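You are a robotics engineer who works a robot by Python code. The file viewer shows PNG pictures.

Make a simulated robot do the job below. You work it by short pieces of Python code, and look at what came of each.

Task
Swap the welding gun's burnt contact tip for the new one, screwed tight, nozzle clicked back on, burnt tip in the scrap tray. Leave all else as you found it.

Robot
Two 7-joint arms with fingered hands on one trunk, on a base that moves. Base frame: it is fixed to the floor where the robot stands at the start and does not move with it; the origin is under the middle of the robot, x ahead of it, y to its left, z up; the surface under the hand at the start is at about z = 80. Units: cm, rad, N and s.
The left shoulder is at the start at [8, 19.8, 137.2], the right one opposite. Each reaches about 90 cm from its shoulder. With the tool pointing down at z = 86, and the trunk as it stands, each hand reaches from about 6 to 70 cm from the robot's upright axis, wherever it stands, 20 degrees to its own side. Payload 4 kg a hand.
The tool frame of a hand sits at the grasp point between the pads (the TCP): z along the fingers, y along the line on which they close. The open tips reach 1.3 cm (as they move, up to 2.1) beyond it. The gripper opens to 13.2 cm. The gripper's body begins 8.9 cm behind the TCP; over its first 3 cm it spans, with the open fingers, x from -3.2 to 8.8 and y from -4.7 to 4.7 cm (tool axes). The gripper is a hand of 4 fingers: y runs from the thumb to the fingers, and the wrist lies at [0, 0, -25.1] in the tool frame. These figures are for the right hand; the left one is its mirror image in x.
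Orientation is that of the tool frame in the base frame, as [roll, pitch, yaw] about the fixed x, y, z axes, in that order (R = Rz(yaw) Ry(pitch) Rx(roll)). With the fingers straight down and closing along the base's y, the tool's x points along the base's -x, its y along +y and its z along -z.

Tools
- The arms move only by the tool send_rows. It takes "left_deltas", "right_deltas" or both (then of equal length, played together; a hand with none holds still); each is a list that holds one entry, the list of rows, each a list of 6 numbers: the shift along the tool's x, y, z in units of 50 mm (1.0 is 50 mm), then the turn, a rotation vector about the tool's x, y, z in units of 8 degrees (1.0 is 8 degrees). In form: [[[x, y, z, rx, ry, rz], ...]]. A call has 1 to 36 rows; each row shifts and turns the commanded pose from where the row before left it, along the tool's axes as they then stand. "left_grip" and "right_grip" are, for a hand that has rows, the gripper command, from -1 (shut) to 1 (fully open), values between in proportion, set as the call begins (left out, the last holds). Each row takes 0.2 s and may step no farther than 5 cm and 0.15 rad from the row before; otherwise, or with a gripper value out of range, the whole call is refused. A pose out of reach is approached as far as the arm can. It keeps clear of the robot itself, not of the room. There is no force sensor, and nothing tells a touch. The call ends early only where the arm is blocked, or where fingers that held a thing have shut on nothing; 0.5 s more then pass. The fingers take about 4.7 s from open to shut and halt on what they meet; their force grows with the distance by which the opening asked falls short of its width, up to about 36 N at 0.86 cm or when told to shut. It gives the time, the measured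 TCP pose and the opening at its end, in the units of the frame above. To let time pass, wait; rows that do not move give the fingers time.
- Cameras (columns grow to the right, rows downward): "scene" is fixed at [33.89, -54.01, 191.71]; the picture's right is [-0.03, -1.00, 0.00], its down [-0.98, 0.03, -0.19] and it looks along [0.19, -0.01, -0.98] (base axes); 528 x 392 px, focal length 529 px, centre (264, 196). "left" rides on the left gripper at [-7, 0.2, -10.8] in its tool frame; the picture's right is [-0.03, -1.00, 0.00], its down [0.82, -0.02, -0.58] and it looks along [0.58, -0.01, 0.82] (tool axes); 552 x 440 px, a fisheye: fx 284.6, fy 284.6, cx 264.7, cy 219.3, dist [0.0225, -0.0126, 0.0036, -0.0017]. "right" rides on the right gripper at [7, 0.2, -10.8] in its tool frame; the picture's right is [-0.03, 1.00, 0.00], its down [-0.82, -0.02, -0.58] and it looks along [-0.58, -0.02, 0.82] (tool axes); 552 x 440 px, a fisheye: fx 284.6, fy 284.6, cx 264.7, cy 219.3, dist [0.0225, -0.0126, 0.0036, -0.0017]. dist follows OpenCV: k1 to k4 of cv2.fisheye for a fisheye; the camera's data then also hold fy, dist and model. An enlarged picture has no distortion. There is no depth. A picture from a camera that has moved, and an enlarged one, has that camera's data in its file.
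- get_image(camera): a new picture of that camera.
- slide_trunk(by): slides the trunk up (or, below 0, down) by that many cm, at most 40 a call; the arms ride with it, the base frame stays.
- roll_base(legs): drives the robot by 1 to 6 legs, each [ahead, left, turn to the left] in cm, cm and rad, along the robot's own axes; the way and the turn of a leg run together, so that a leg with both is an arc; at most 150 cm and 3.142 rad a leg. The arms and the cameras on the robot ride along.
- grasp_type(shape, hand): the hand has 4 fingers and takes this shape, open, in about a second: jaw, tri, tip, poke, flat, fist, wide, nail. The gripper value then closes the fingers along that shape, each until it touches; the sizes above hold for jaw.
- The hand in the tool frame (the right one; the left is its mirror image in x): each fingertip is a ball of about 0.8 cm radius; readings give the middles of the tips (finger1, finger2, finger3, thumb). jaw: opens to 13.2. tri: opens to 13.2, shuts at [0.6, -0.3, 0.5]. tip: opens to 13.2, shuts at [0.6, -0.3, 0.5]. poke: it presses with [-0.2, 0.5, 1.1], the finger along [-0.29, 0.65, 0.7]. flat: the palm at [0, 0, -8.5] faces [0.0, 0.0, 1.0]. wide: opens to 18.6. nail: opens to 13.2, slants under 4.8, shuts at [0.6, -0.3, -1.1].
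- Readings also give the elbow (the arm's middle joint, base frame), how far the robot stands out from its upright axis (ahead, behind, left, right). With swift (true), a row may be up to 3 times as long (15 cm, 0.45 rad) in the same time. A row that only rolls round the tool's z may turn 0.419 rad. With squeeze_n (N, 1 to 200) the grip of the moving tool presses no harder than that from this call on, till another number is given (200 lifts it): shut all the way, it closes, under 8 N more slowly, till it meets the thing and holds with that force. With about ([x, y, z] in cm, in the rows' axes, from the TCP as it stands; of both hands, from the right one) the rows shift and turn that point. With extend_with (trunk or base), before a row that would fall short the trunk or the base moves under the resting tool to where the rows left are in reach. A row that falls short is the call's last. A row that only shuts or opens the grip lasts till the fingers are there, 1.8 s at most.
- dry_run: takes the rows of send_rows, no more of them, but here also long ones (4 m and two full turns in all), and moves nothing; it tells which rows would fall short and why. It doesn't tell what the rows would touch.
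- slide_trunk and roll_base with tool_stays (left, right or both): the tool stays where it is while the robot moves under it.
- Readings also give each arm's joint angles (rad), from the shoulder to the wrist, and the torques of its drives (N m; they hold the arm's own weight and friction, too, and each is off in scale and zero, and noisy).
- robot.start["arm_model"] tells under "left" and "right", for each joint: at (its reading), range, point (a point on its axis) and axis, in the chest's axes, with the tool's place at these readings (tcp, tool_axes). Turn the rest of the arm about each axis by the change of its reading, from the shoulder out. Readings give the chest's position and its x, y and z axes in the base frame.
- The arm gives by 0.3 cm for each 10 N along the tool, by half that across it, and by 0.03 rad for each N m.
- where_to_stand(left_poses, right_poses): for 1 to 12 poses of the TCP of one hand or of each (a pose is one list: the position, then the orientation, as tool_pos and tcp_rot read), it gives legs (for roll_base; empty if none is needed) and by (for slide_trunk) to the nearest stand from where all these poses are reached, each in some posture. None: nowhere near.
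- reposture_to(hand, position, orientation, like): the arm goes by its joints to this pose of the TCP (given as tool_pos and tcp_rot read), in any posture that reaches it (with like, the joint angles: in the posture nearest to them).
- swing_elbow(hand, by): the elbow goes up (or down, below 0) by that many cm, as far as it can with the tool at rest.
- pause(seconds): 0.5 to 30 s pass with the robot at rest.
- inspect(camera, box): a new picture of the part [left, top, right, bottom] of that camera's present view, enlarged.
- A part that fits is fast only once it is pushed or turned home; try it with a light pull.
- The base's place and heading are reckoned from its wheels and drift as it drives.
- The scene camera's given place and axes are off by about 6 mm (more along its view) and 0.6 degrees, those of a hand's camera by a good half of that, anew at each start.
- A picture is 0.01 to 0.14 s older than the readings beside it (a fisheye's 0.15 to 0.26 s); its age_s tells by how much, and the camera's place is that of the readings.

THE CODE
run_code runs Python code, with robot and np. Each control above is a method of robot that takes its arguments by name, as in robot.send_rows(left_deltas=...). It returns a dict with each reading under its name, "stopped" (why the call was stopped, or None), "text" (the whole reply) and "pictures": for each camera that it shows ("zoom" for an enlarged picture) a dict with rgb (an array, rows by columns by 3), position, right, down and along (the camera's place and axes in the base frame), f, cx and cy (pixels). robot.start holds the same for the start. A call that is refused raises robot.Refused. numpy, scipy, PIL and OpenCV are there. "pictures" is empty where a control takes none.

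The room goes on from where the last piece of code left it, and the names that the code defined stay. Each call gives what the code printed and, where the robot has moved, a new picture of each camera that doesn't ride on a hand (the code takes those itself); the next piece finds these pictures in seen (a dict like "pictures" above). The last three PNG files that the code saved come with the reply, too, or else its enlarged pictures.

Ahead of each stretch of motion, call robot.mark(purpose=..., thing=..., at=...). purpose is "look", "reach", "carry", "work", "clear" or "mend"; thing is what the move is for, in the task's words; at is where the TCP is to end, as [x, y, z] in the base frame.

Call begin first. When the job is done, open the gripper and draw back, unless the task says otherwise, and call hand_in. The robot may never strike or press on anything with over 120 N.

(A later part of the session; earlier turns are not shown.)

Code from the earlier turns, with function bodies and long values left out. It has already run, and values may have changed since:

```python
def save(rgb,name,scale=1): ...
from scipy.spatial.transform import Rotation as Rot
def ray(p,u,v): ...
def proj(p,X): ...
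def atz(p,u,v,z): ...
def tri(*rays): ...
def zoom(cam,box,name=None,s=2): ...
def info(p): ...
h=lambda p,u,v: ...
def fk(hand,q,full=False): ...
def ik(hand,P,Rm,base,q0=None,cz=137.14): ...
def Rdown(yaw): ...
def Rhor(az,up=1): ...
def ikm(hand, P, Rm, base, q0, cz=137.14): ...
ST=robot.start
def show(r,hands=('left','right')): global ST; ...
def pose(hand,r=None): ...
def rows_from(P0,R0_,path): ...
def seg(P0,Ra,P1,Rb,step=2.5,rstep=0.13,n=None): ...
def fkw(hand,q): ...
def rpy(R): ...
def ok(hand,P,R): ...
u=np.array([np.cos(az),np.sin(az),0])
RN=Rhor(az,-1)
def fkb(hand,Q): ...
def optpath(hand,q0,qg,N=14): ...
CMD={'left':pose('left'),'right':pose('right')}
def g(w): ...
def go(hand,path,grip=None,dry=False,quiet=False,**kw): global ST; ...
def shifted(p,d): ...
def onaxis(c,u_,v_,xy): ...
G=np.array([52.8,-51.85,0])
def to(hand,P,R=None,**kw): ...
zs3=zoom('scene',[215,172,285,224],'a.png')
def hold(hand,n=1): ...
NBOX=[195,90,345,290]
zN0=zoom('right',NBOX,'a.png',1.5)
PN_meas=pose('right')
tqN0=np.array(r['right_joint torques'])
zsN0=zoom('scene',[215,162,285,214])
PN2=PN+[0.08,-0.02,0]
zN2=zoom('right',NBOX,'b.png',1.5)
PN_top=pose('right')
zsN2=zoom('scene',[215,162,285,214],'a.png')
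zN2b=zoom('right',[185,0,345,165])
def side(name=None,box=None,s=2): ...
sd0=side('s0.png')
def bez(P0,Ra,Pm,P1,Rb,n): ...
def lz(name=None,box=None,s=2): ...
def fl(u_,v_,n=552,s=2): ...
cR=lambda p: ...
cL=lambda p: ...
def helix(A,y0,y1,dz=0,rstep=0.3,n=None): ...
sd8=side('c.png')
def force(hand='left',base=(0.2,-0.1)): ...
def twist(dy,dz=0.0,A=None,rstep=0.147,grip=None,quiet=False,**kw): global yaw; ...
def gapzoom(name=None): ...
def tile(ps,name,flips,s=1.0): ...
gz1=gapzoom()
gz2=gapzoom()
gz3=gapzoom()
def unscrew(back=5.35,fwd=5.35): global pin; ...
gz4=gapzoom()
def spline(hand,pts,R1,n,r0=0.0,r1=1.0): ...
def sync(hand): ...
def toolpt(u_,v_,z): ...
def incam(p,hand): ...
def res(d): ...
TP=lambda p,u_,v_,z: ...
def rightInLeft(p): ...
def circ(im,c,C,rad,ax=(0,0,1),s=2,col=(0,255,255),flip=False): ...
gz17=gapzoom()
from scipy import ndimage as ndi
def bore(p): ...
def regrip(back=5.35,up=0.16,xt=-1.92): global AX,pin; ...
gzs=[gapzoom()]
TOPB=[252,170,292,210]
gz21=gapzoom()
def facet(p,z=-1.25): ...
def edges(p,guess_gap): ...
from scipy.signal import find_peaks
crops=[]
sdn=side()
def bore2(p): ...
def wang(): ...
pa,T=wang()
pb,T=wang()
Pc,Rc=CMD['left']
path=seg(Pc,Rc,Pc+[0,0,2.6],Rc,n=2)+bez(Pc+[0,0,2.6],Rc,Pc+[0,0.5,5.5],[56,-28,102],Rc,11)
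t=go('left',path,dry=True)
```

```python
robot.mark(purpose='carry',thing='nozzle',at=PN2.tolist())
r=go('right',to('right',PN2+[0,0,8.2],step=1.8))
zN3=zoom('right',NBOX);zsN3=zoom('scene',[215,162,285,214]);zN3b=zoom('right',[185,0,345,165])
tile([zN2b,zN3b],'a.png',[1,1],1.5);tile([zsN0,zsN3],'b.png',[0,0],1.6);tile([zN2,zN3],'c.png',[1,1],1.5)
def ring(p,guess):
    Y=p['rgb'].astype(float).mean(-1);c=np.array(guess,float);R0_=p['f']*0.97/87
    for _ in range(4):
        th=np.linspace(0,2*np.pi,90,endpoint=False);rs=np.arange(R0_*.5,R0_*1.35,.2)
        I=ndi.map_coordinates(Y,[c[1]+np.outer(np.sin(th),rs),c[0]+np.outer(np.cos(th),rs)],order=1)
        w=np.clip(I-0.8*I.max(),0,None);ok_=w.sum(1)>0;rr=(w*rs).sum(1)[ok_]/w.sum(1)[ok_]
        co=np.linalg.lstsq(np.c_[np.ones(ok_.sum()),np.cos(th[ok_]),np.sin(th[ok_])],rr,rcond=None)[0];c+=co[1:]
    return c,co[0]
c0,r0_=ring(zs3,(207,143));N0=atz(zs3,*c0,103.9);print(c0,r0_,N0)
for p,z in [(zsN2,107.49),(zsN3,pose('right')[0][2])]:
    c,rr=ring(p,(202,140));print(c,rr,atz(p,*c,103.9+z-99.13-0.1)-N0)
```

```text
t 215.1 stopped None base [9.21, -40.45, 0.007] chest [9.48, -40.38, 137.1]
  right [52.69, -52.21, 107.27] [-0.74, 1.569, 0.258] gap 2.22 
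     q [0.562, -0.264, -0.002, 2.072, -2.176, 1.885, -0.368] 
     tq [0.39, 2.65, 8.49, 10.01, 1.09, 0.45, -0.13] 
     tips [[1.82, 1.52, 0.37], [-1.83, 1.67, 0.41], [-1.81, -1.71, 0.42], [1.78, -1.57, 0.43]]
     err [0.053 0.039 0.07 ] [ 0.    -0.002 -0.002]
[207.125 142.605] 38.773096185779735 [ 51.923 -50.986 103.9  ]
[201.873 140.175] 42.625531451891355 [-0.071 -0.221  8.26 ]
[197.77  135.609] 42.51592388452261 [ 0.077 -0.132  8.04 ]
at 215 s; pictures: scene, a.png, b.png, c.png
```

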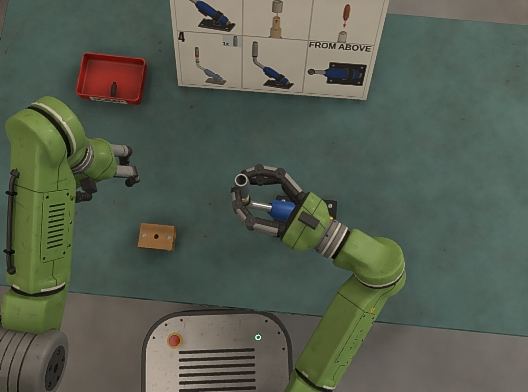

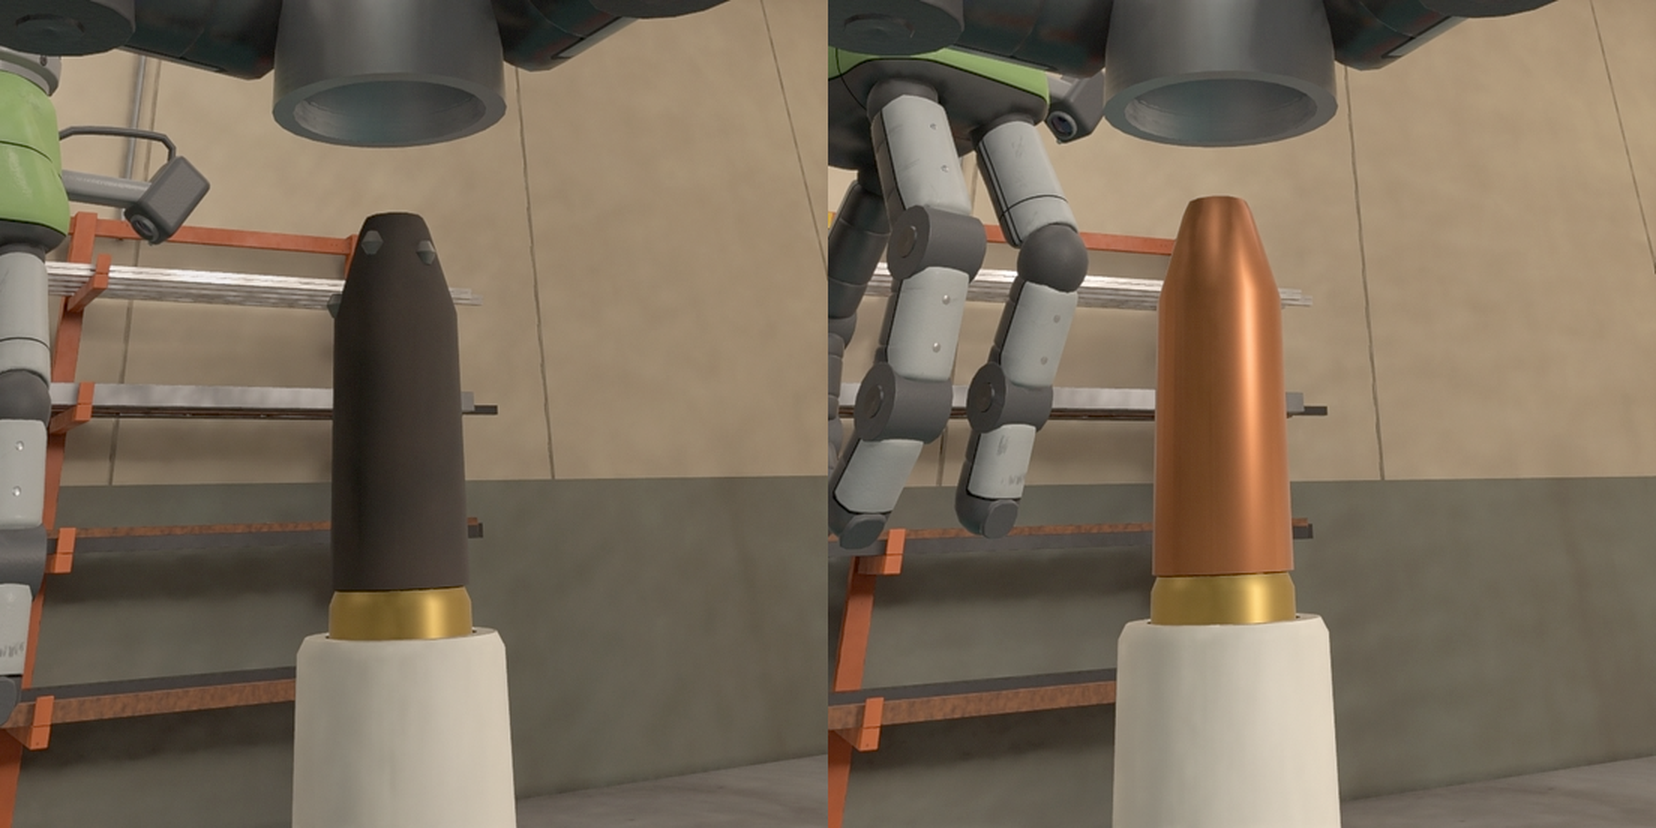

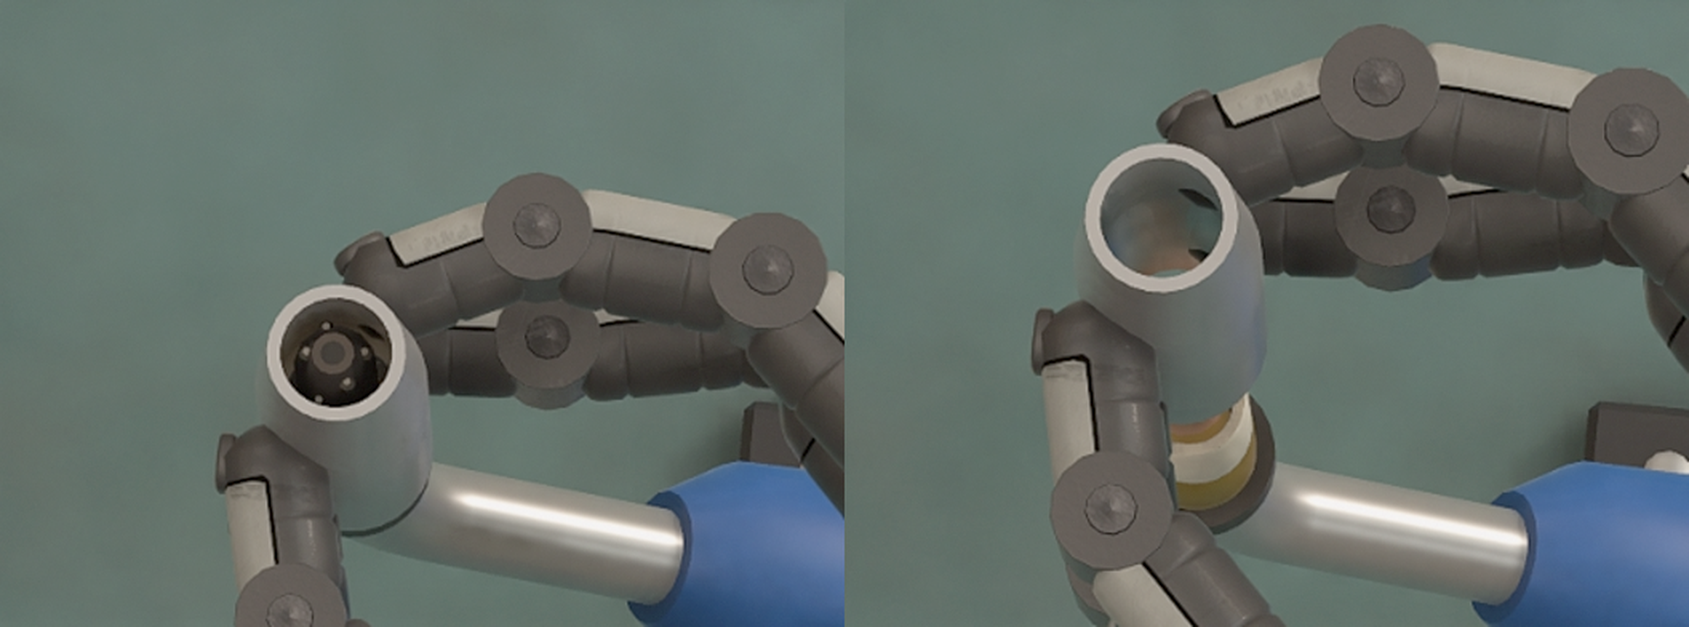

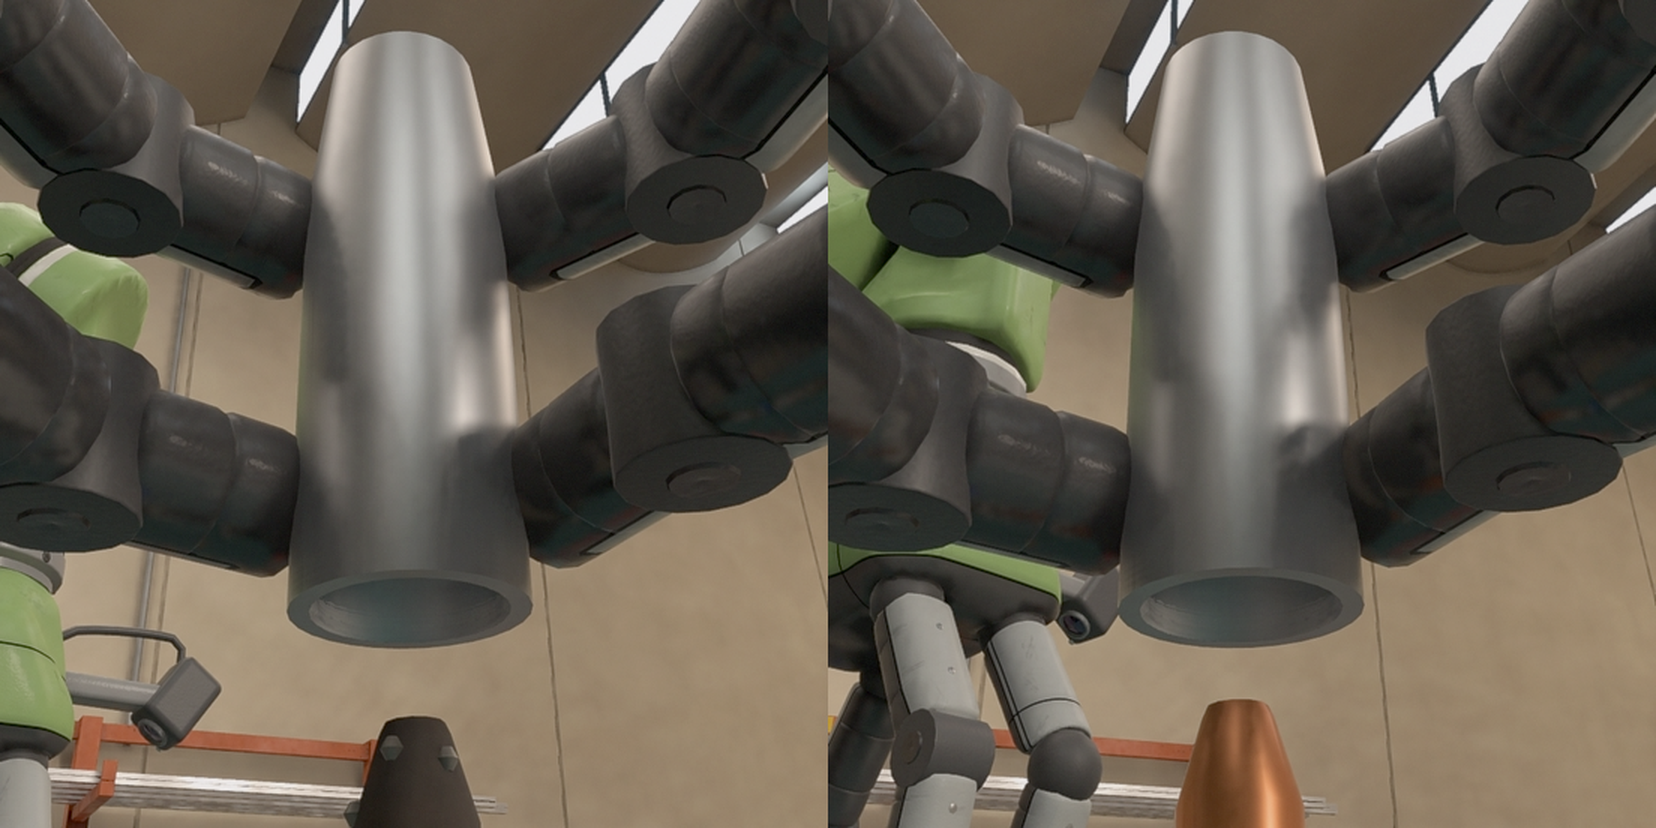

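```python
PN3=PN2+[-0.04,0.05,0]
r=go('right',to('right',PN3+[0,0,4.2],step=0.7))
zN4=zoom('right',[205,80,325,200]);zsN4=zoom('scene',[215,162,285,214])
tile([zN4],'a.png',[1],2)
c,rr=ring(zsN4,(203,182));print(c,rr,atz(zsN4,*c,103.9+pose('right')[0][2]-99.13-0.1)-N0)
```

```text
t 216.6 stopped None base [9.21, -40.45, 0.007] chest [9.49, -40.4, 137.1]
  right [52.56, -52.31, 103.33] [-0.486, 1.567, 0.511] gap 2.22 
     q [0.565, -0.248, -0.047, 1.97, -2.173, 1.887, -0.503] 
     tq [0.49, 2.6, 8.78, 10.13, 1.08, 0.57, -0.04] 
     tips [[1.82, 1.52, 0.37], [-1.83, 1.67, 0.41], [-1.81, -1.71, 0.42], [1.78, -1.57, 0.43]]
     err [-0.037 -0.111  0.13 ] [ 0.002 -0.003 -0.003]
[207.514 182.195] 40.575010441413525 [-0.059 -0.171  4.1  ]
at 217 s; pictures: scene, a.png
```

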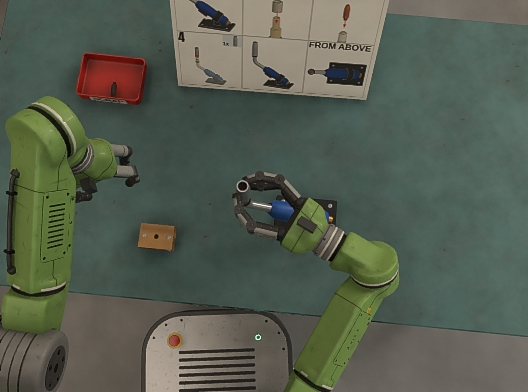

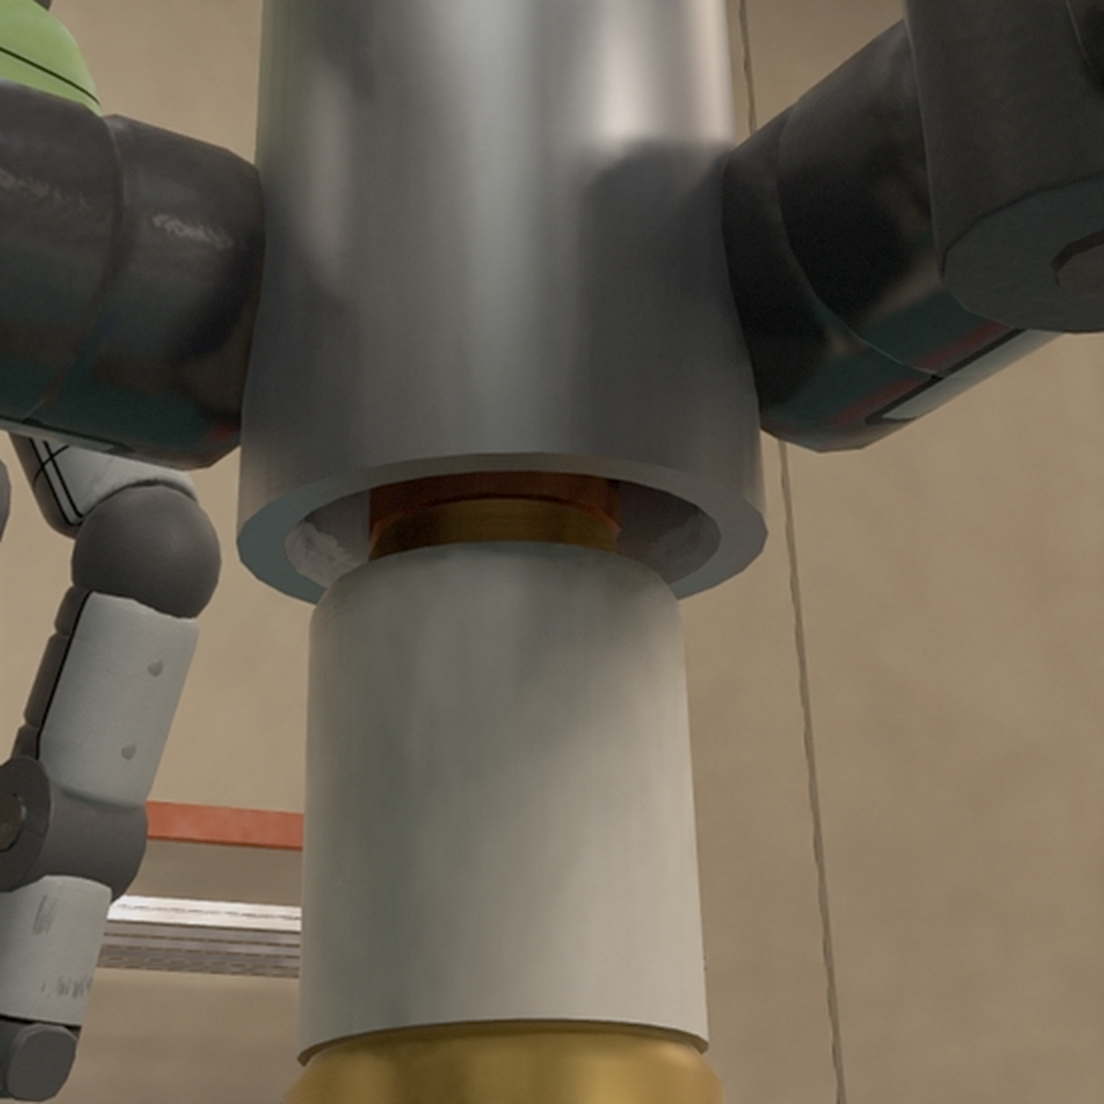

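```python
PN4=PN3+[0.03,0.10,0]
robot.mark(purpose='work',thing='nozzle',at=PN4.tolist())
path=[(PN4+[0,0,z],RN) for z in (4.0,3.6,3.1,2.6,2.1,1.7,1.3,0.9,0.6,0.3,0.05,-0.15)]
r=go('right',path)
zN5=zoom('right',NBOX);tile([zN0,zN5],'a.png',[1,1],1.6)
zN5b=zoom('right',[205,80,325,200]);tile([zN5b],'b.png',[1],2);print(tqN0)
```

```text
t 219.4 stopped None base [9.21, -40.45, 0.007] chest [9.37, -40.31, 137.08]
  right [52.54, -52.18, 99.5] [-0.654, 1.557, 0.344] gap 2.22 
     q [0.56, -0.213, -0.089, 1.85, -2.162, 1.883, -0.634] 
     tq [0.36, 0.35, 2.04, 2.09, -1.96, -1.42, -0.13] 
     tips [[1.82, 1.52, 0.37], [-1.83, 1.67, 0.41], [-1.81, -1.64, 0.46], [1.78, -1.57, 0.43]]
     err [-0.087 -0.081  0.65 ] [ 0.005 -0.013 -0.002]
[-0.15  1.79  7.99  8.92  0.93  0.86  0.02]
at 219 s; pictures: scene, a.png, b.png
```

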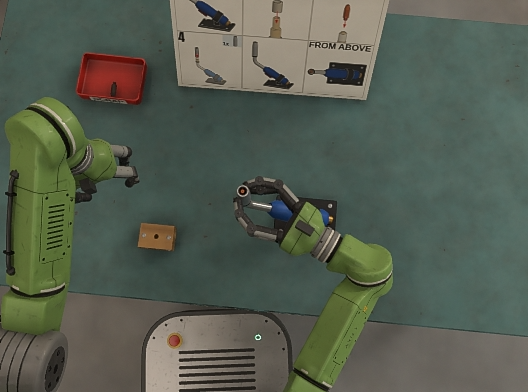

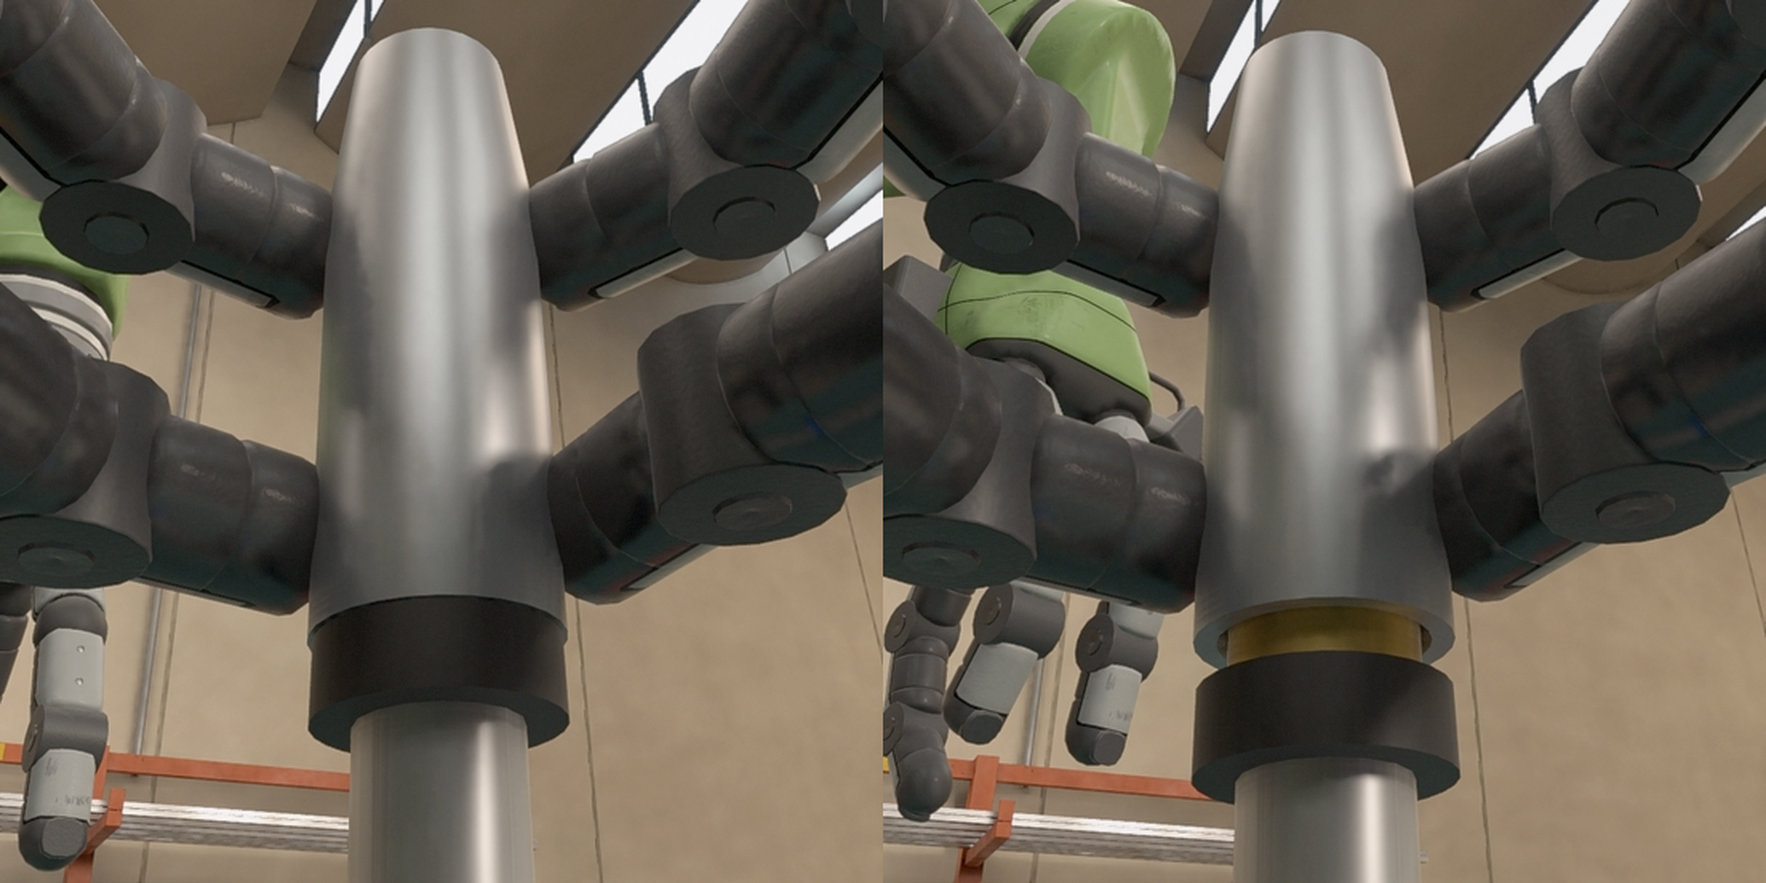

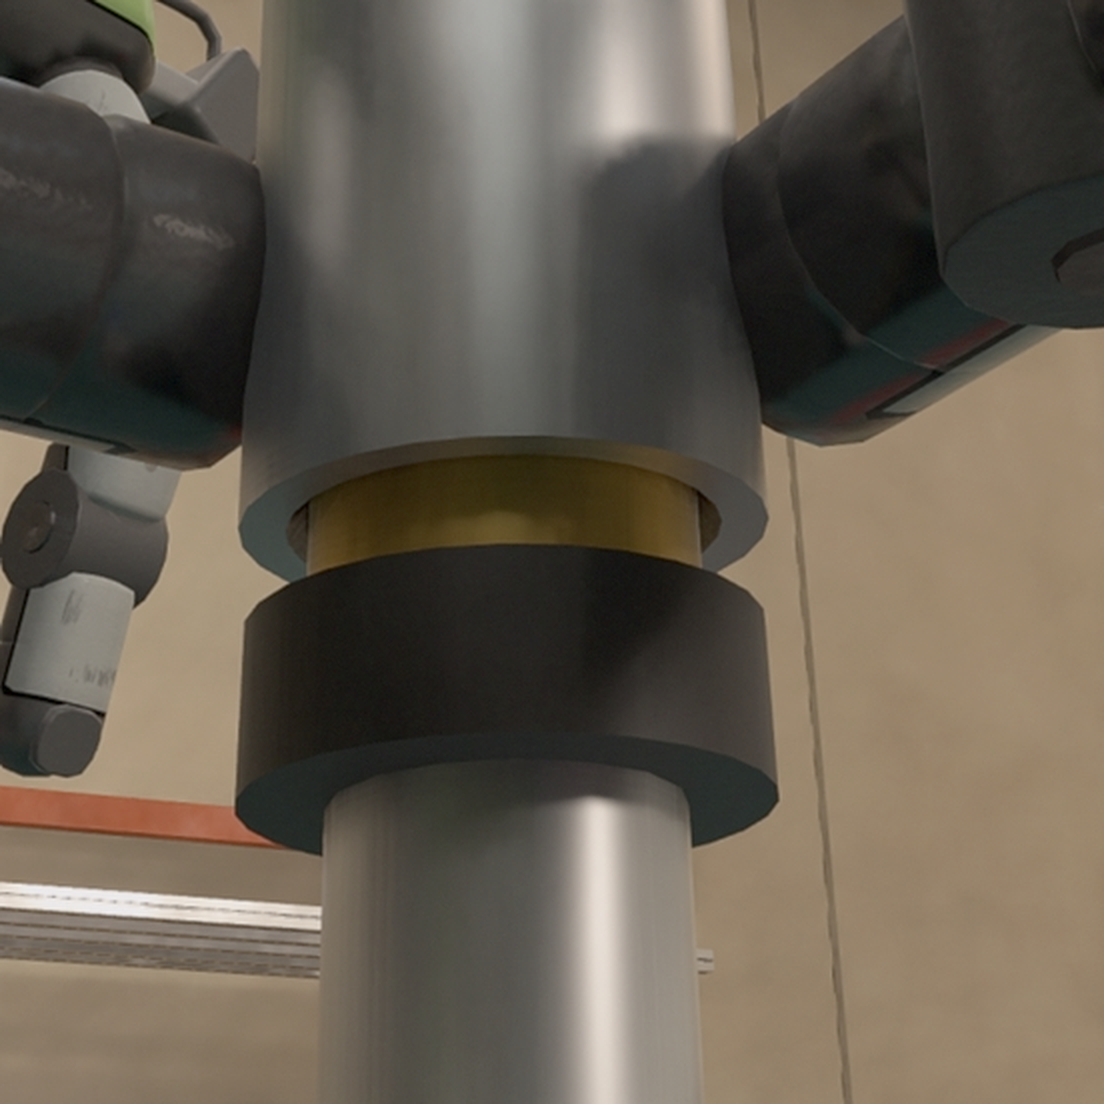

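```python
r=go('right',[(PN4+[0,0,z],RN) for z in (-0.35,-0.55,-0.72,-0.85)])
zN6=zoom('right',NBOX);tile([zN0,zN6],'a.png',[1,1],1.6)
zN6b=zoom('right',[205,80,325,200]);tile([zN6b],'b.png',[1],2)
```

```text
t 220.4 stopped None base [9.21, -40.45, 0.007] chest [9.32, -40.29, 137.08]
  right [52.54, -52.03, 99.02] [-0.577, 1.557, 0.424] gap 2.22 
     q [0.559, -0.206, -0.094, 1.831, -2.159, 1.883, -0.651] 
     tq [0.25, -1.22, -0.25, -0.2, -3.14, -2.11, -0.08] 
     tips [[1.82, 1.52, 0.37], [-1.83, 1.67, 0.41], [-1.81, -1.67, 0.36], [1.78, -1.57, 0.43]]
     err [-0.087  0.069  0.87 ] [ 0.006 -0.013  0.001]
at 220 s; pictures: scene, a.png, b.png
```

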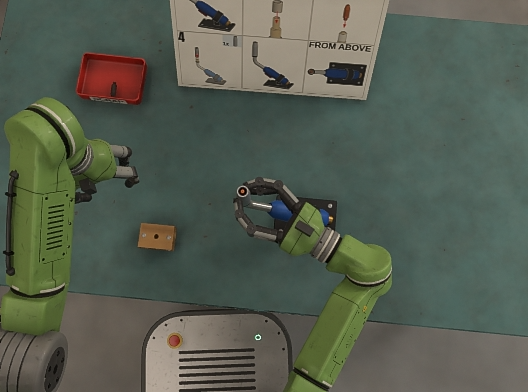

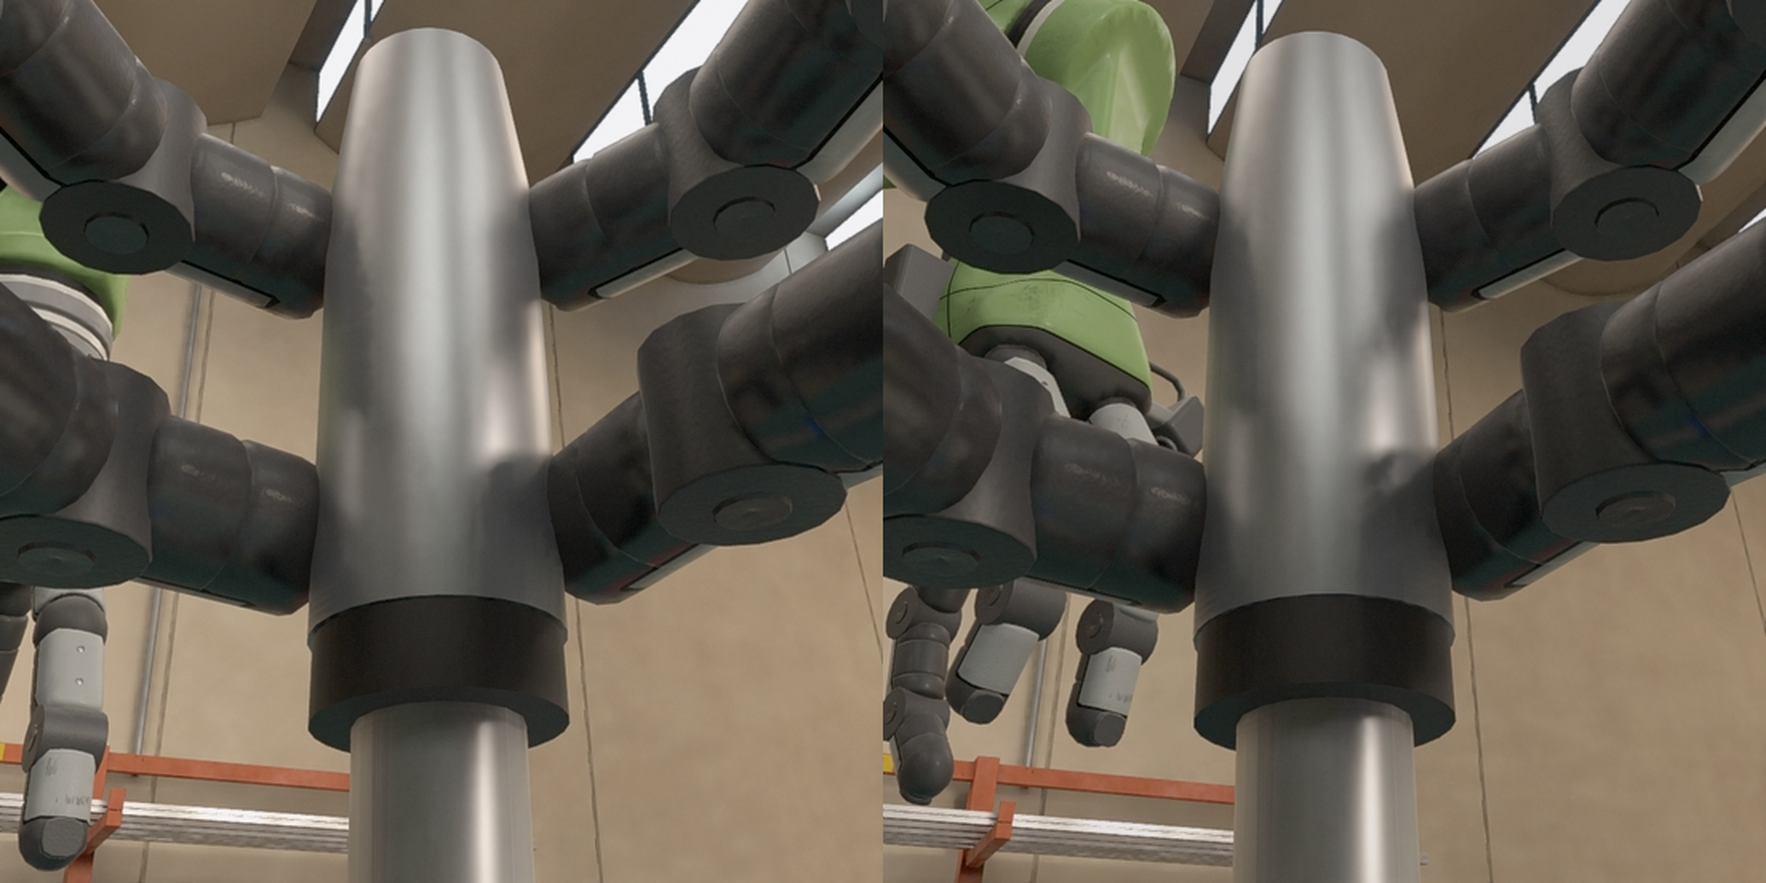

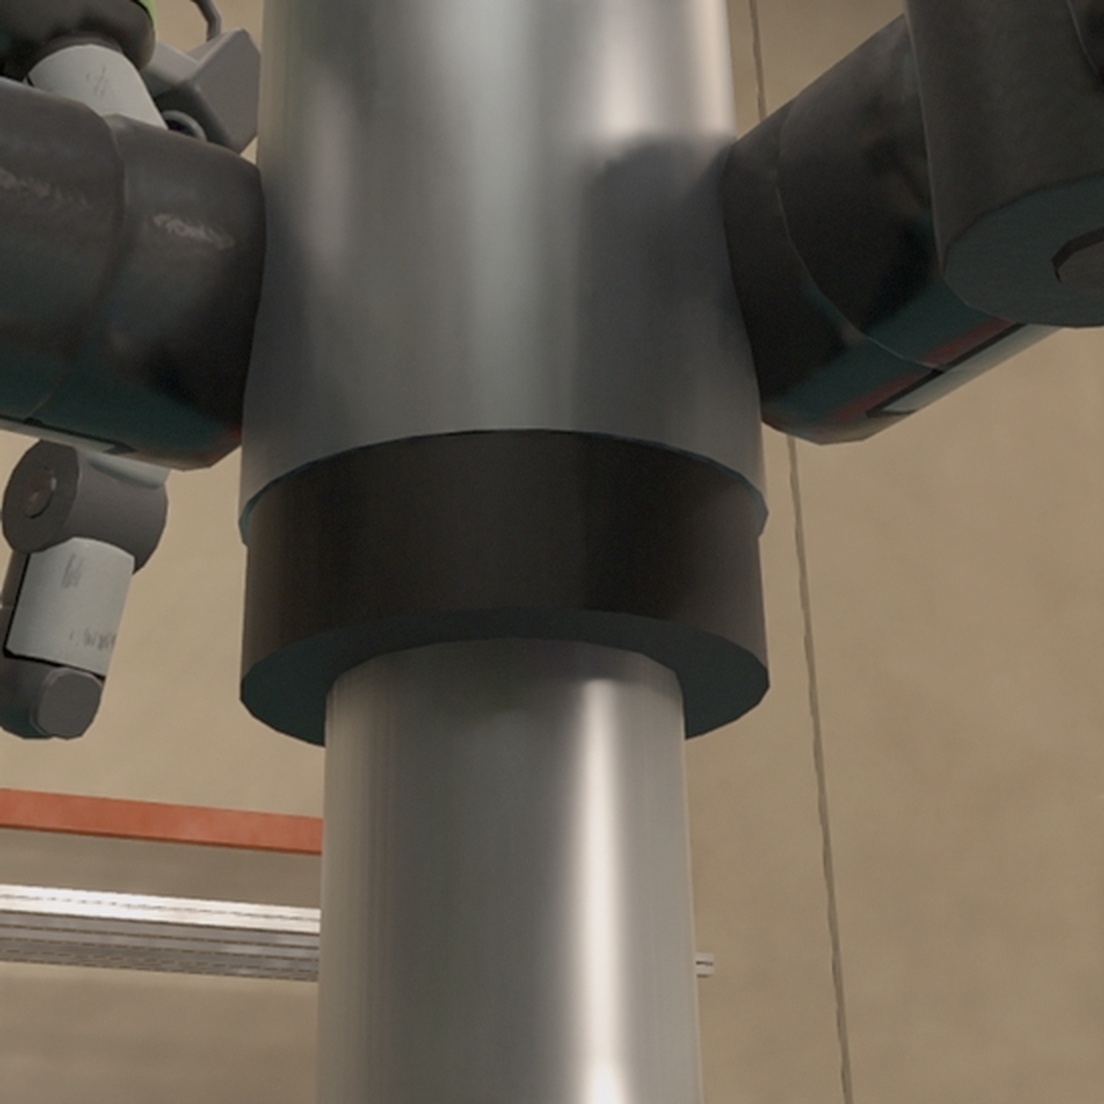

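```python
r=go('right',[(PN4+[0,0,z],RN) for z in (-0.65,-0.45)])
if r['right_joint torques'][3]<8:
    r=go('right',[(PN4+[0,0,z],RN) for z in (-0.2,0.0,0.14)])
zN7b=zoom('right',[205,80,325,200]);tile([zN6b,zN7b],'b.png',[1,1],1.5)
```

```text
t 221.0 stopped None base [9.21, -40.45, 0.007] chest [9.39, -40.31, 137.05]
  right [52.55, -52.03, 99.05] [-0.678, 1.562, 0.32] gap 2.22 
     q [0.559, -0.211, -0.091, 1.838, -2.164, 1.881, -0.642] 
     tq [0.26, 0.12, 3.43, 3.78, -1.56, -1.18, -0.04] 
     tips [[1.82, 1.52, 0.37], [-1.83, 1.67, 0.41], [-1.76, -1.62, 0.37], [1.78, -1.57, 0.43]]
     err [-0.077  0.069  0.5  ] [ 0.003 -0.008 -0.002]
t 221.9 stopped None base [9.2, -40.45, 0.007] chest [9.54, -40.36, 137.19]
  right [52.67, -51.98, 99.09] [-1.57, 1.569, -0.572] gap 2.22 
     q [0.559, -0.218, -0.087, 1.85, -2.169, 1.88, -0.63] 
     tq [0.51, 2.88, 8.78, 9.86, 1.13, 0.46, 0.02] 
     tips [[1.82, 1.52, 0.37], [-1.83, 1.67, 0.41], [-1.76, -1.62, 0.37], [1.78, -1.57, 0.43]]
     err [ 0.043  0.119 -0.05 ] [-0.001 -0.002 -0.002]
at 222 s; pictures: scene, b.png
```

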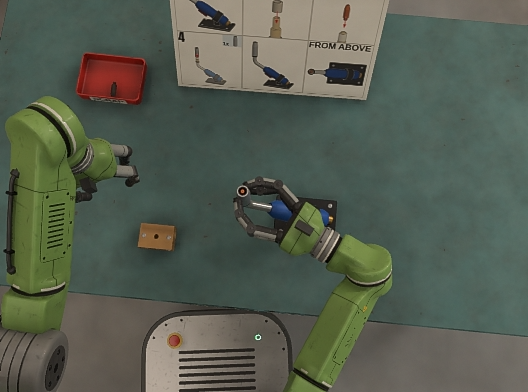

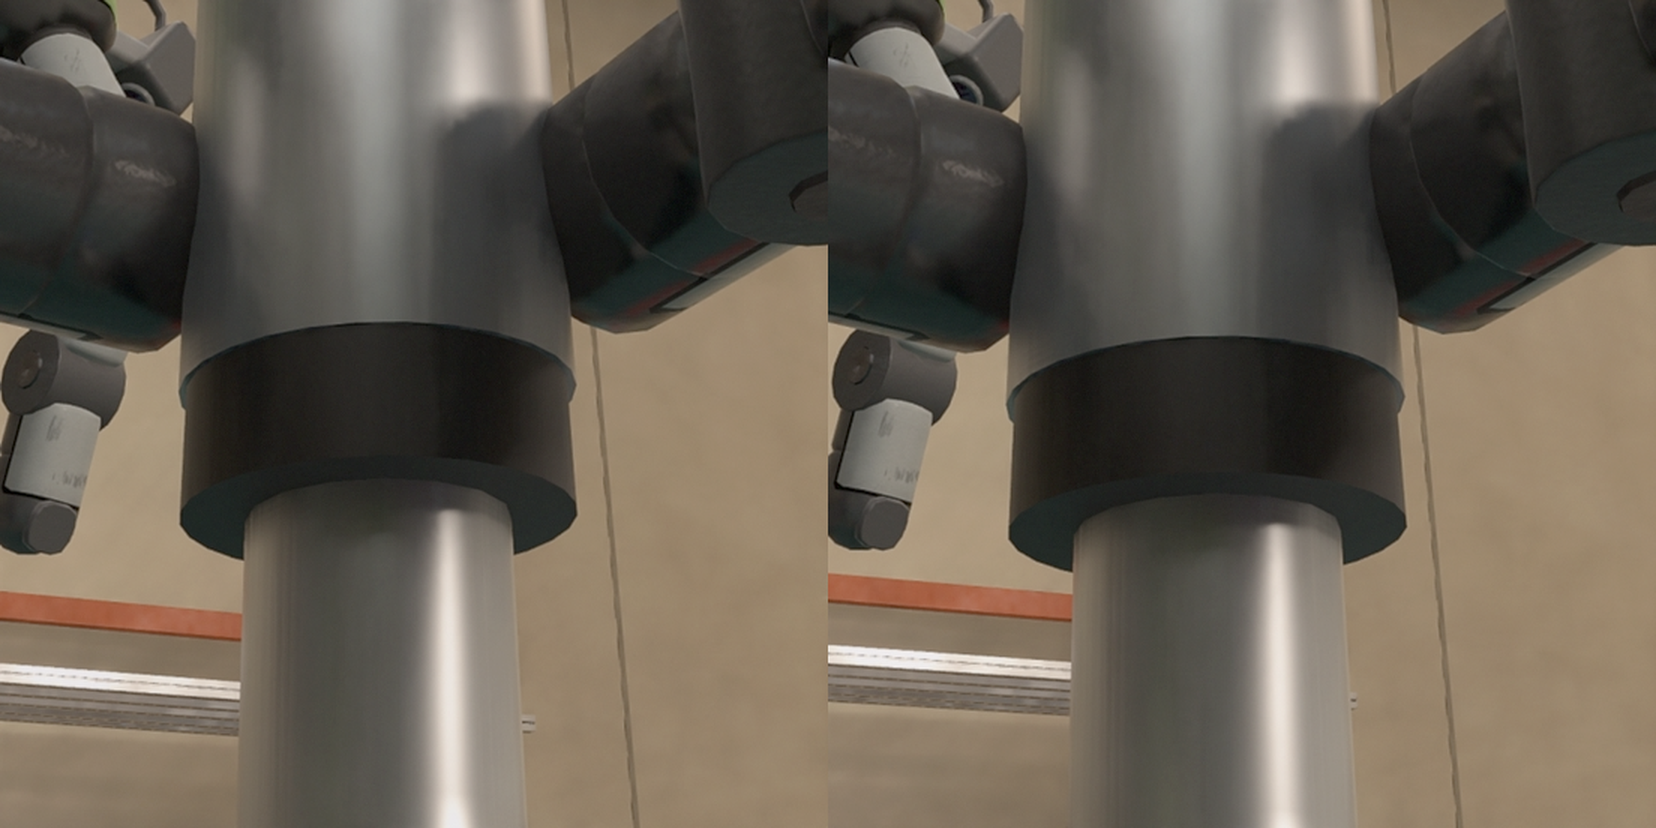

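```python
r=go('right',[(PN4+[0,0,z],RN) for z in (0.27,0.38)])
zN8b=zoom('right',[205,80,325,200]);tile([zN7b,zN8b],'b.png',[1,1],1.5)
```

```text
t 222.5 stopped None base [9.21, -40.45, 0.007] chest [9.62, -40.32, 137.07]
  right [52.68, -51.98, 99.14] [2.859, 1.57, -2.427] gap 2.22 
     q [0.56, -0.222, -0.086, 1.855, -2.173, 1.88, -0.623] 
     tq [0.42, 4.81, 12.46, 14.07, 2.9, 1.57, -0.01] 
     tips [[1.82, 1.52, 0.37], [-1.83, 1.67, 0.41], [-1.76, -1.62, 0.37], [1.78, -1.57, 0.43]]
     err [ 0.053  0.119 -0.24 ] [-0.001  0.001 -0.003]
at 223 s; pictures: scene, b.png
```

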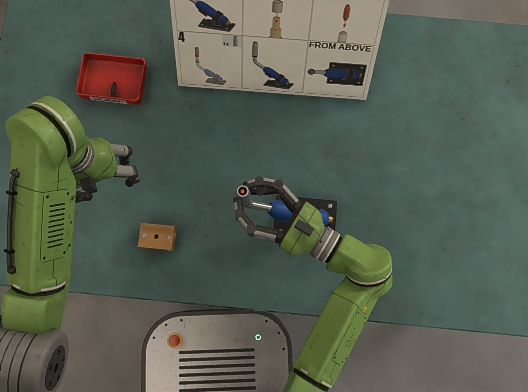

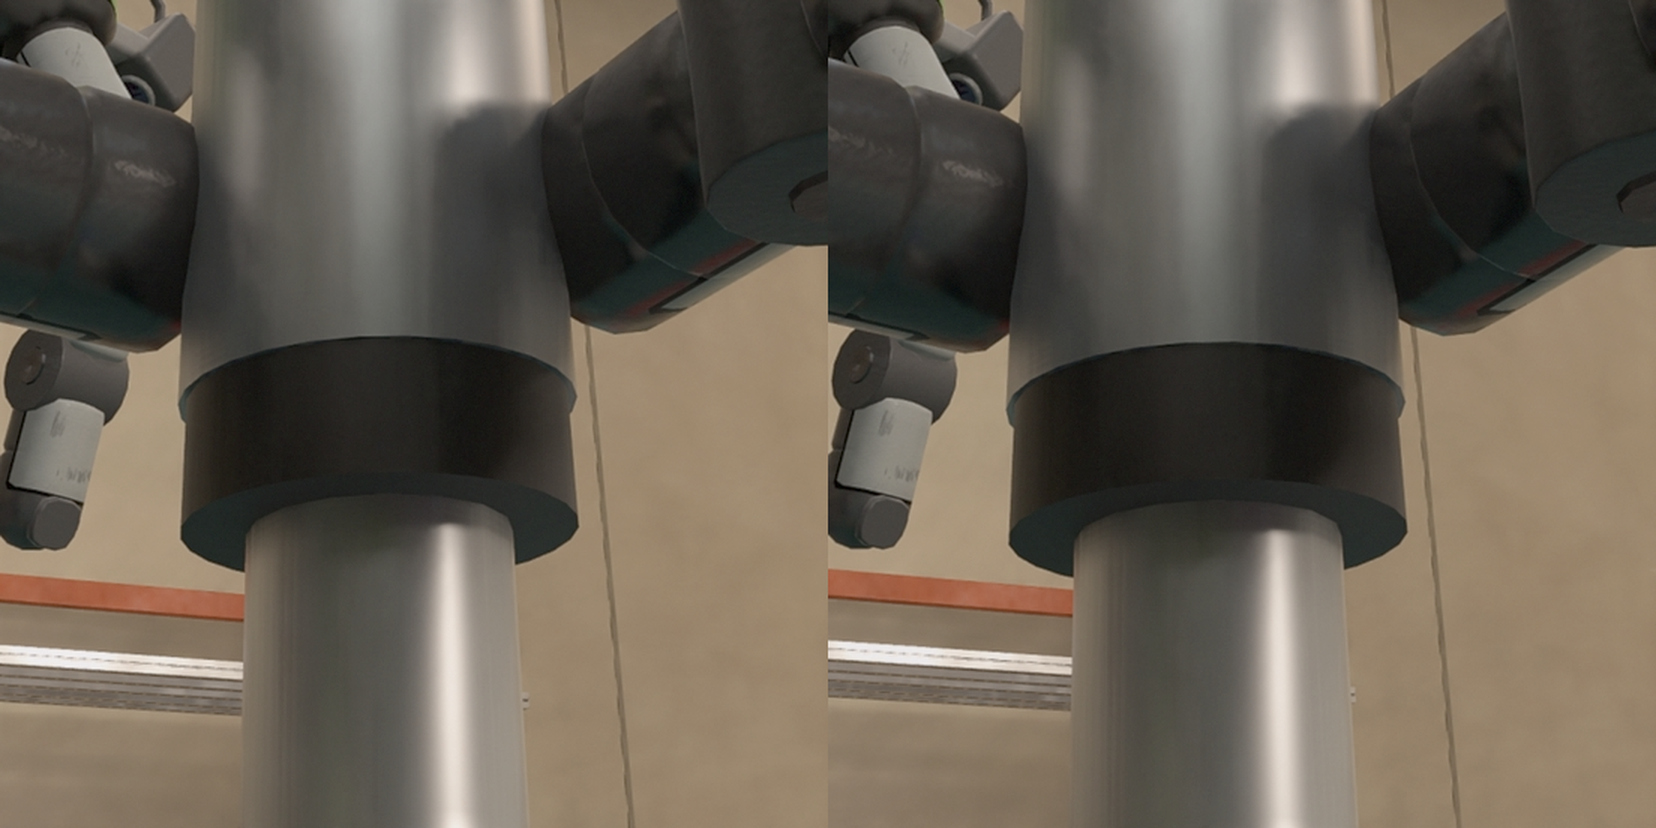

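```python
PE=G+[-5,-13,103]
robot.mark(purpose='clear',thing='nozzle',at=PE.tolist())
r=go('right',[(PN4+[0,0,0.08],RN)]+[(PN4+[0,0,0.05],RN)]*3,grip=g(4.4),quiet=True);print(r['right_finger_gap'])
if r['right_finger_gap']<3.3: r=go('right',hold('right'),grip=g(4.4),quiet=True);print(r['right_finger_gap'])
path=bez(*CMD['right'],PN4-8*u+[0,0,1.5],PE,RN,12)
t=go('right',path,dry=True)
if t.startswith('every'):
    r=go('right',path,grip=1)
    side('a.png',[240,10,370,140],1.5);zoom('scene',[220,176,270,213],'b.png',1.5);zoom('scene',[60,40,160,115],'c.png',1.5)
```

```text
4.58
every row is in reach
right fingertips at the last pose, as now bent (base frame): [[45.6, -62.9, 101.2], [45.6, -62.8, 104.8], [50.5, -66.0, 104.8], [50.5, -66.1, 101.2]]
t 226.8 stopped None base [9.21, -40.45, 0.007] chest [9.55, -40.34, 137.02]
  right [47.68, -64.96, 103.1] [-0.773, 1.568, 0.225] gap 13.22 
     q [1.012, -0.089, -0.037, 1.808, -2.632, 2.66, -0.993] 
     tq [-0.24, 4.25, 8.82, 8.48, 0.89, 0.63, -0.03] 
     tips [[1.79, 7.37, 0.47], [-1.83, 7.43, 0.67], [-1.8, -7.39, 0.56], [1.81, -7.4, 0.58]]
     err [-0.12 -0.11  0.1 ] [ 0.001 -0.003 -0.002]
at 227 s; pictures: scene, a.png, b.png, c.png
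```

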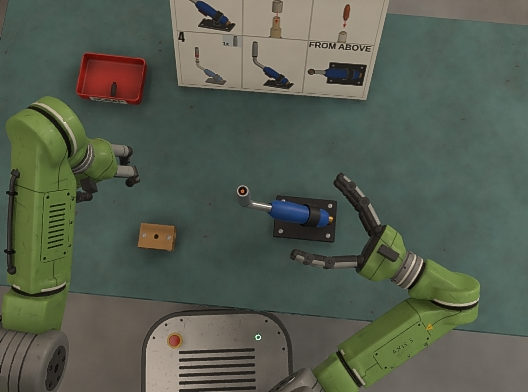

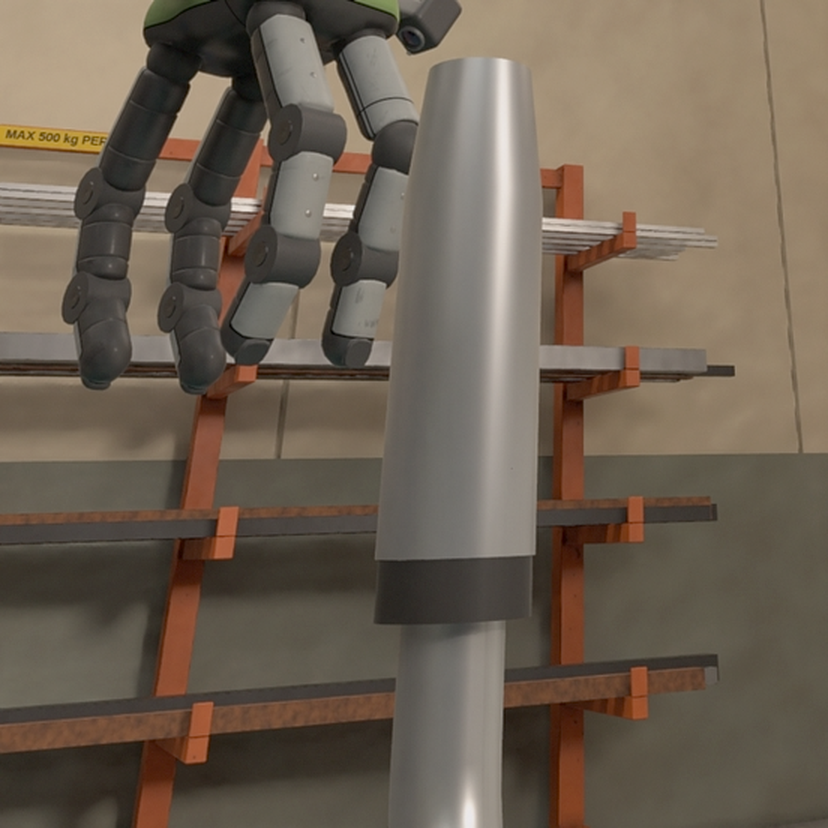

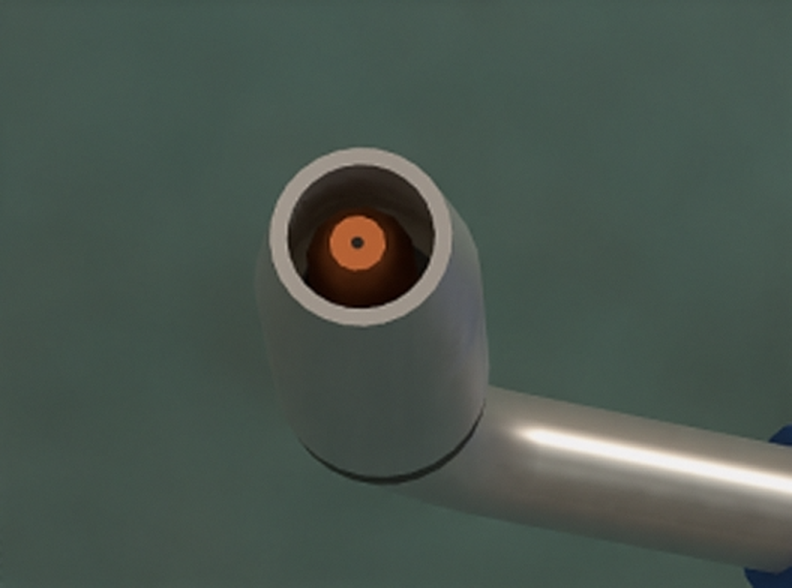

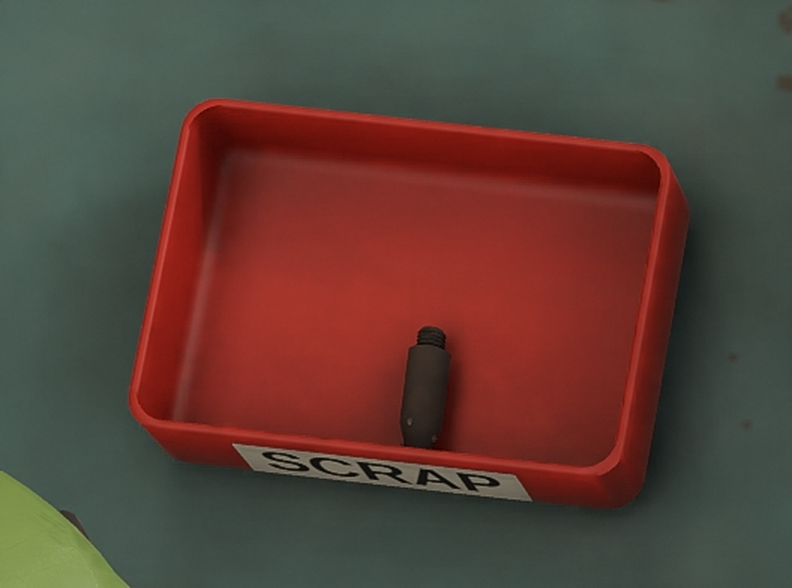

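Request:
hand_in()

```text
Handed in.
```

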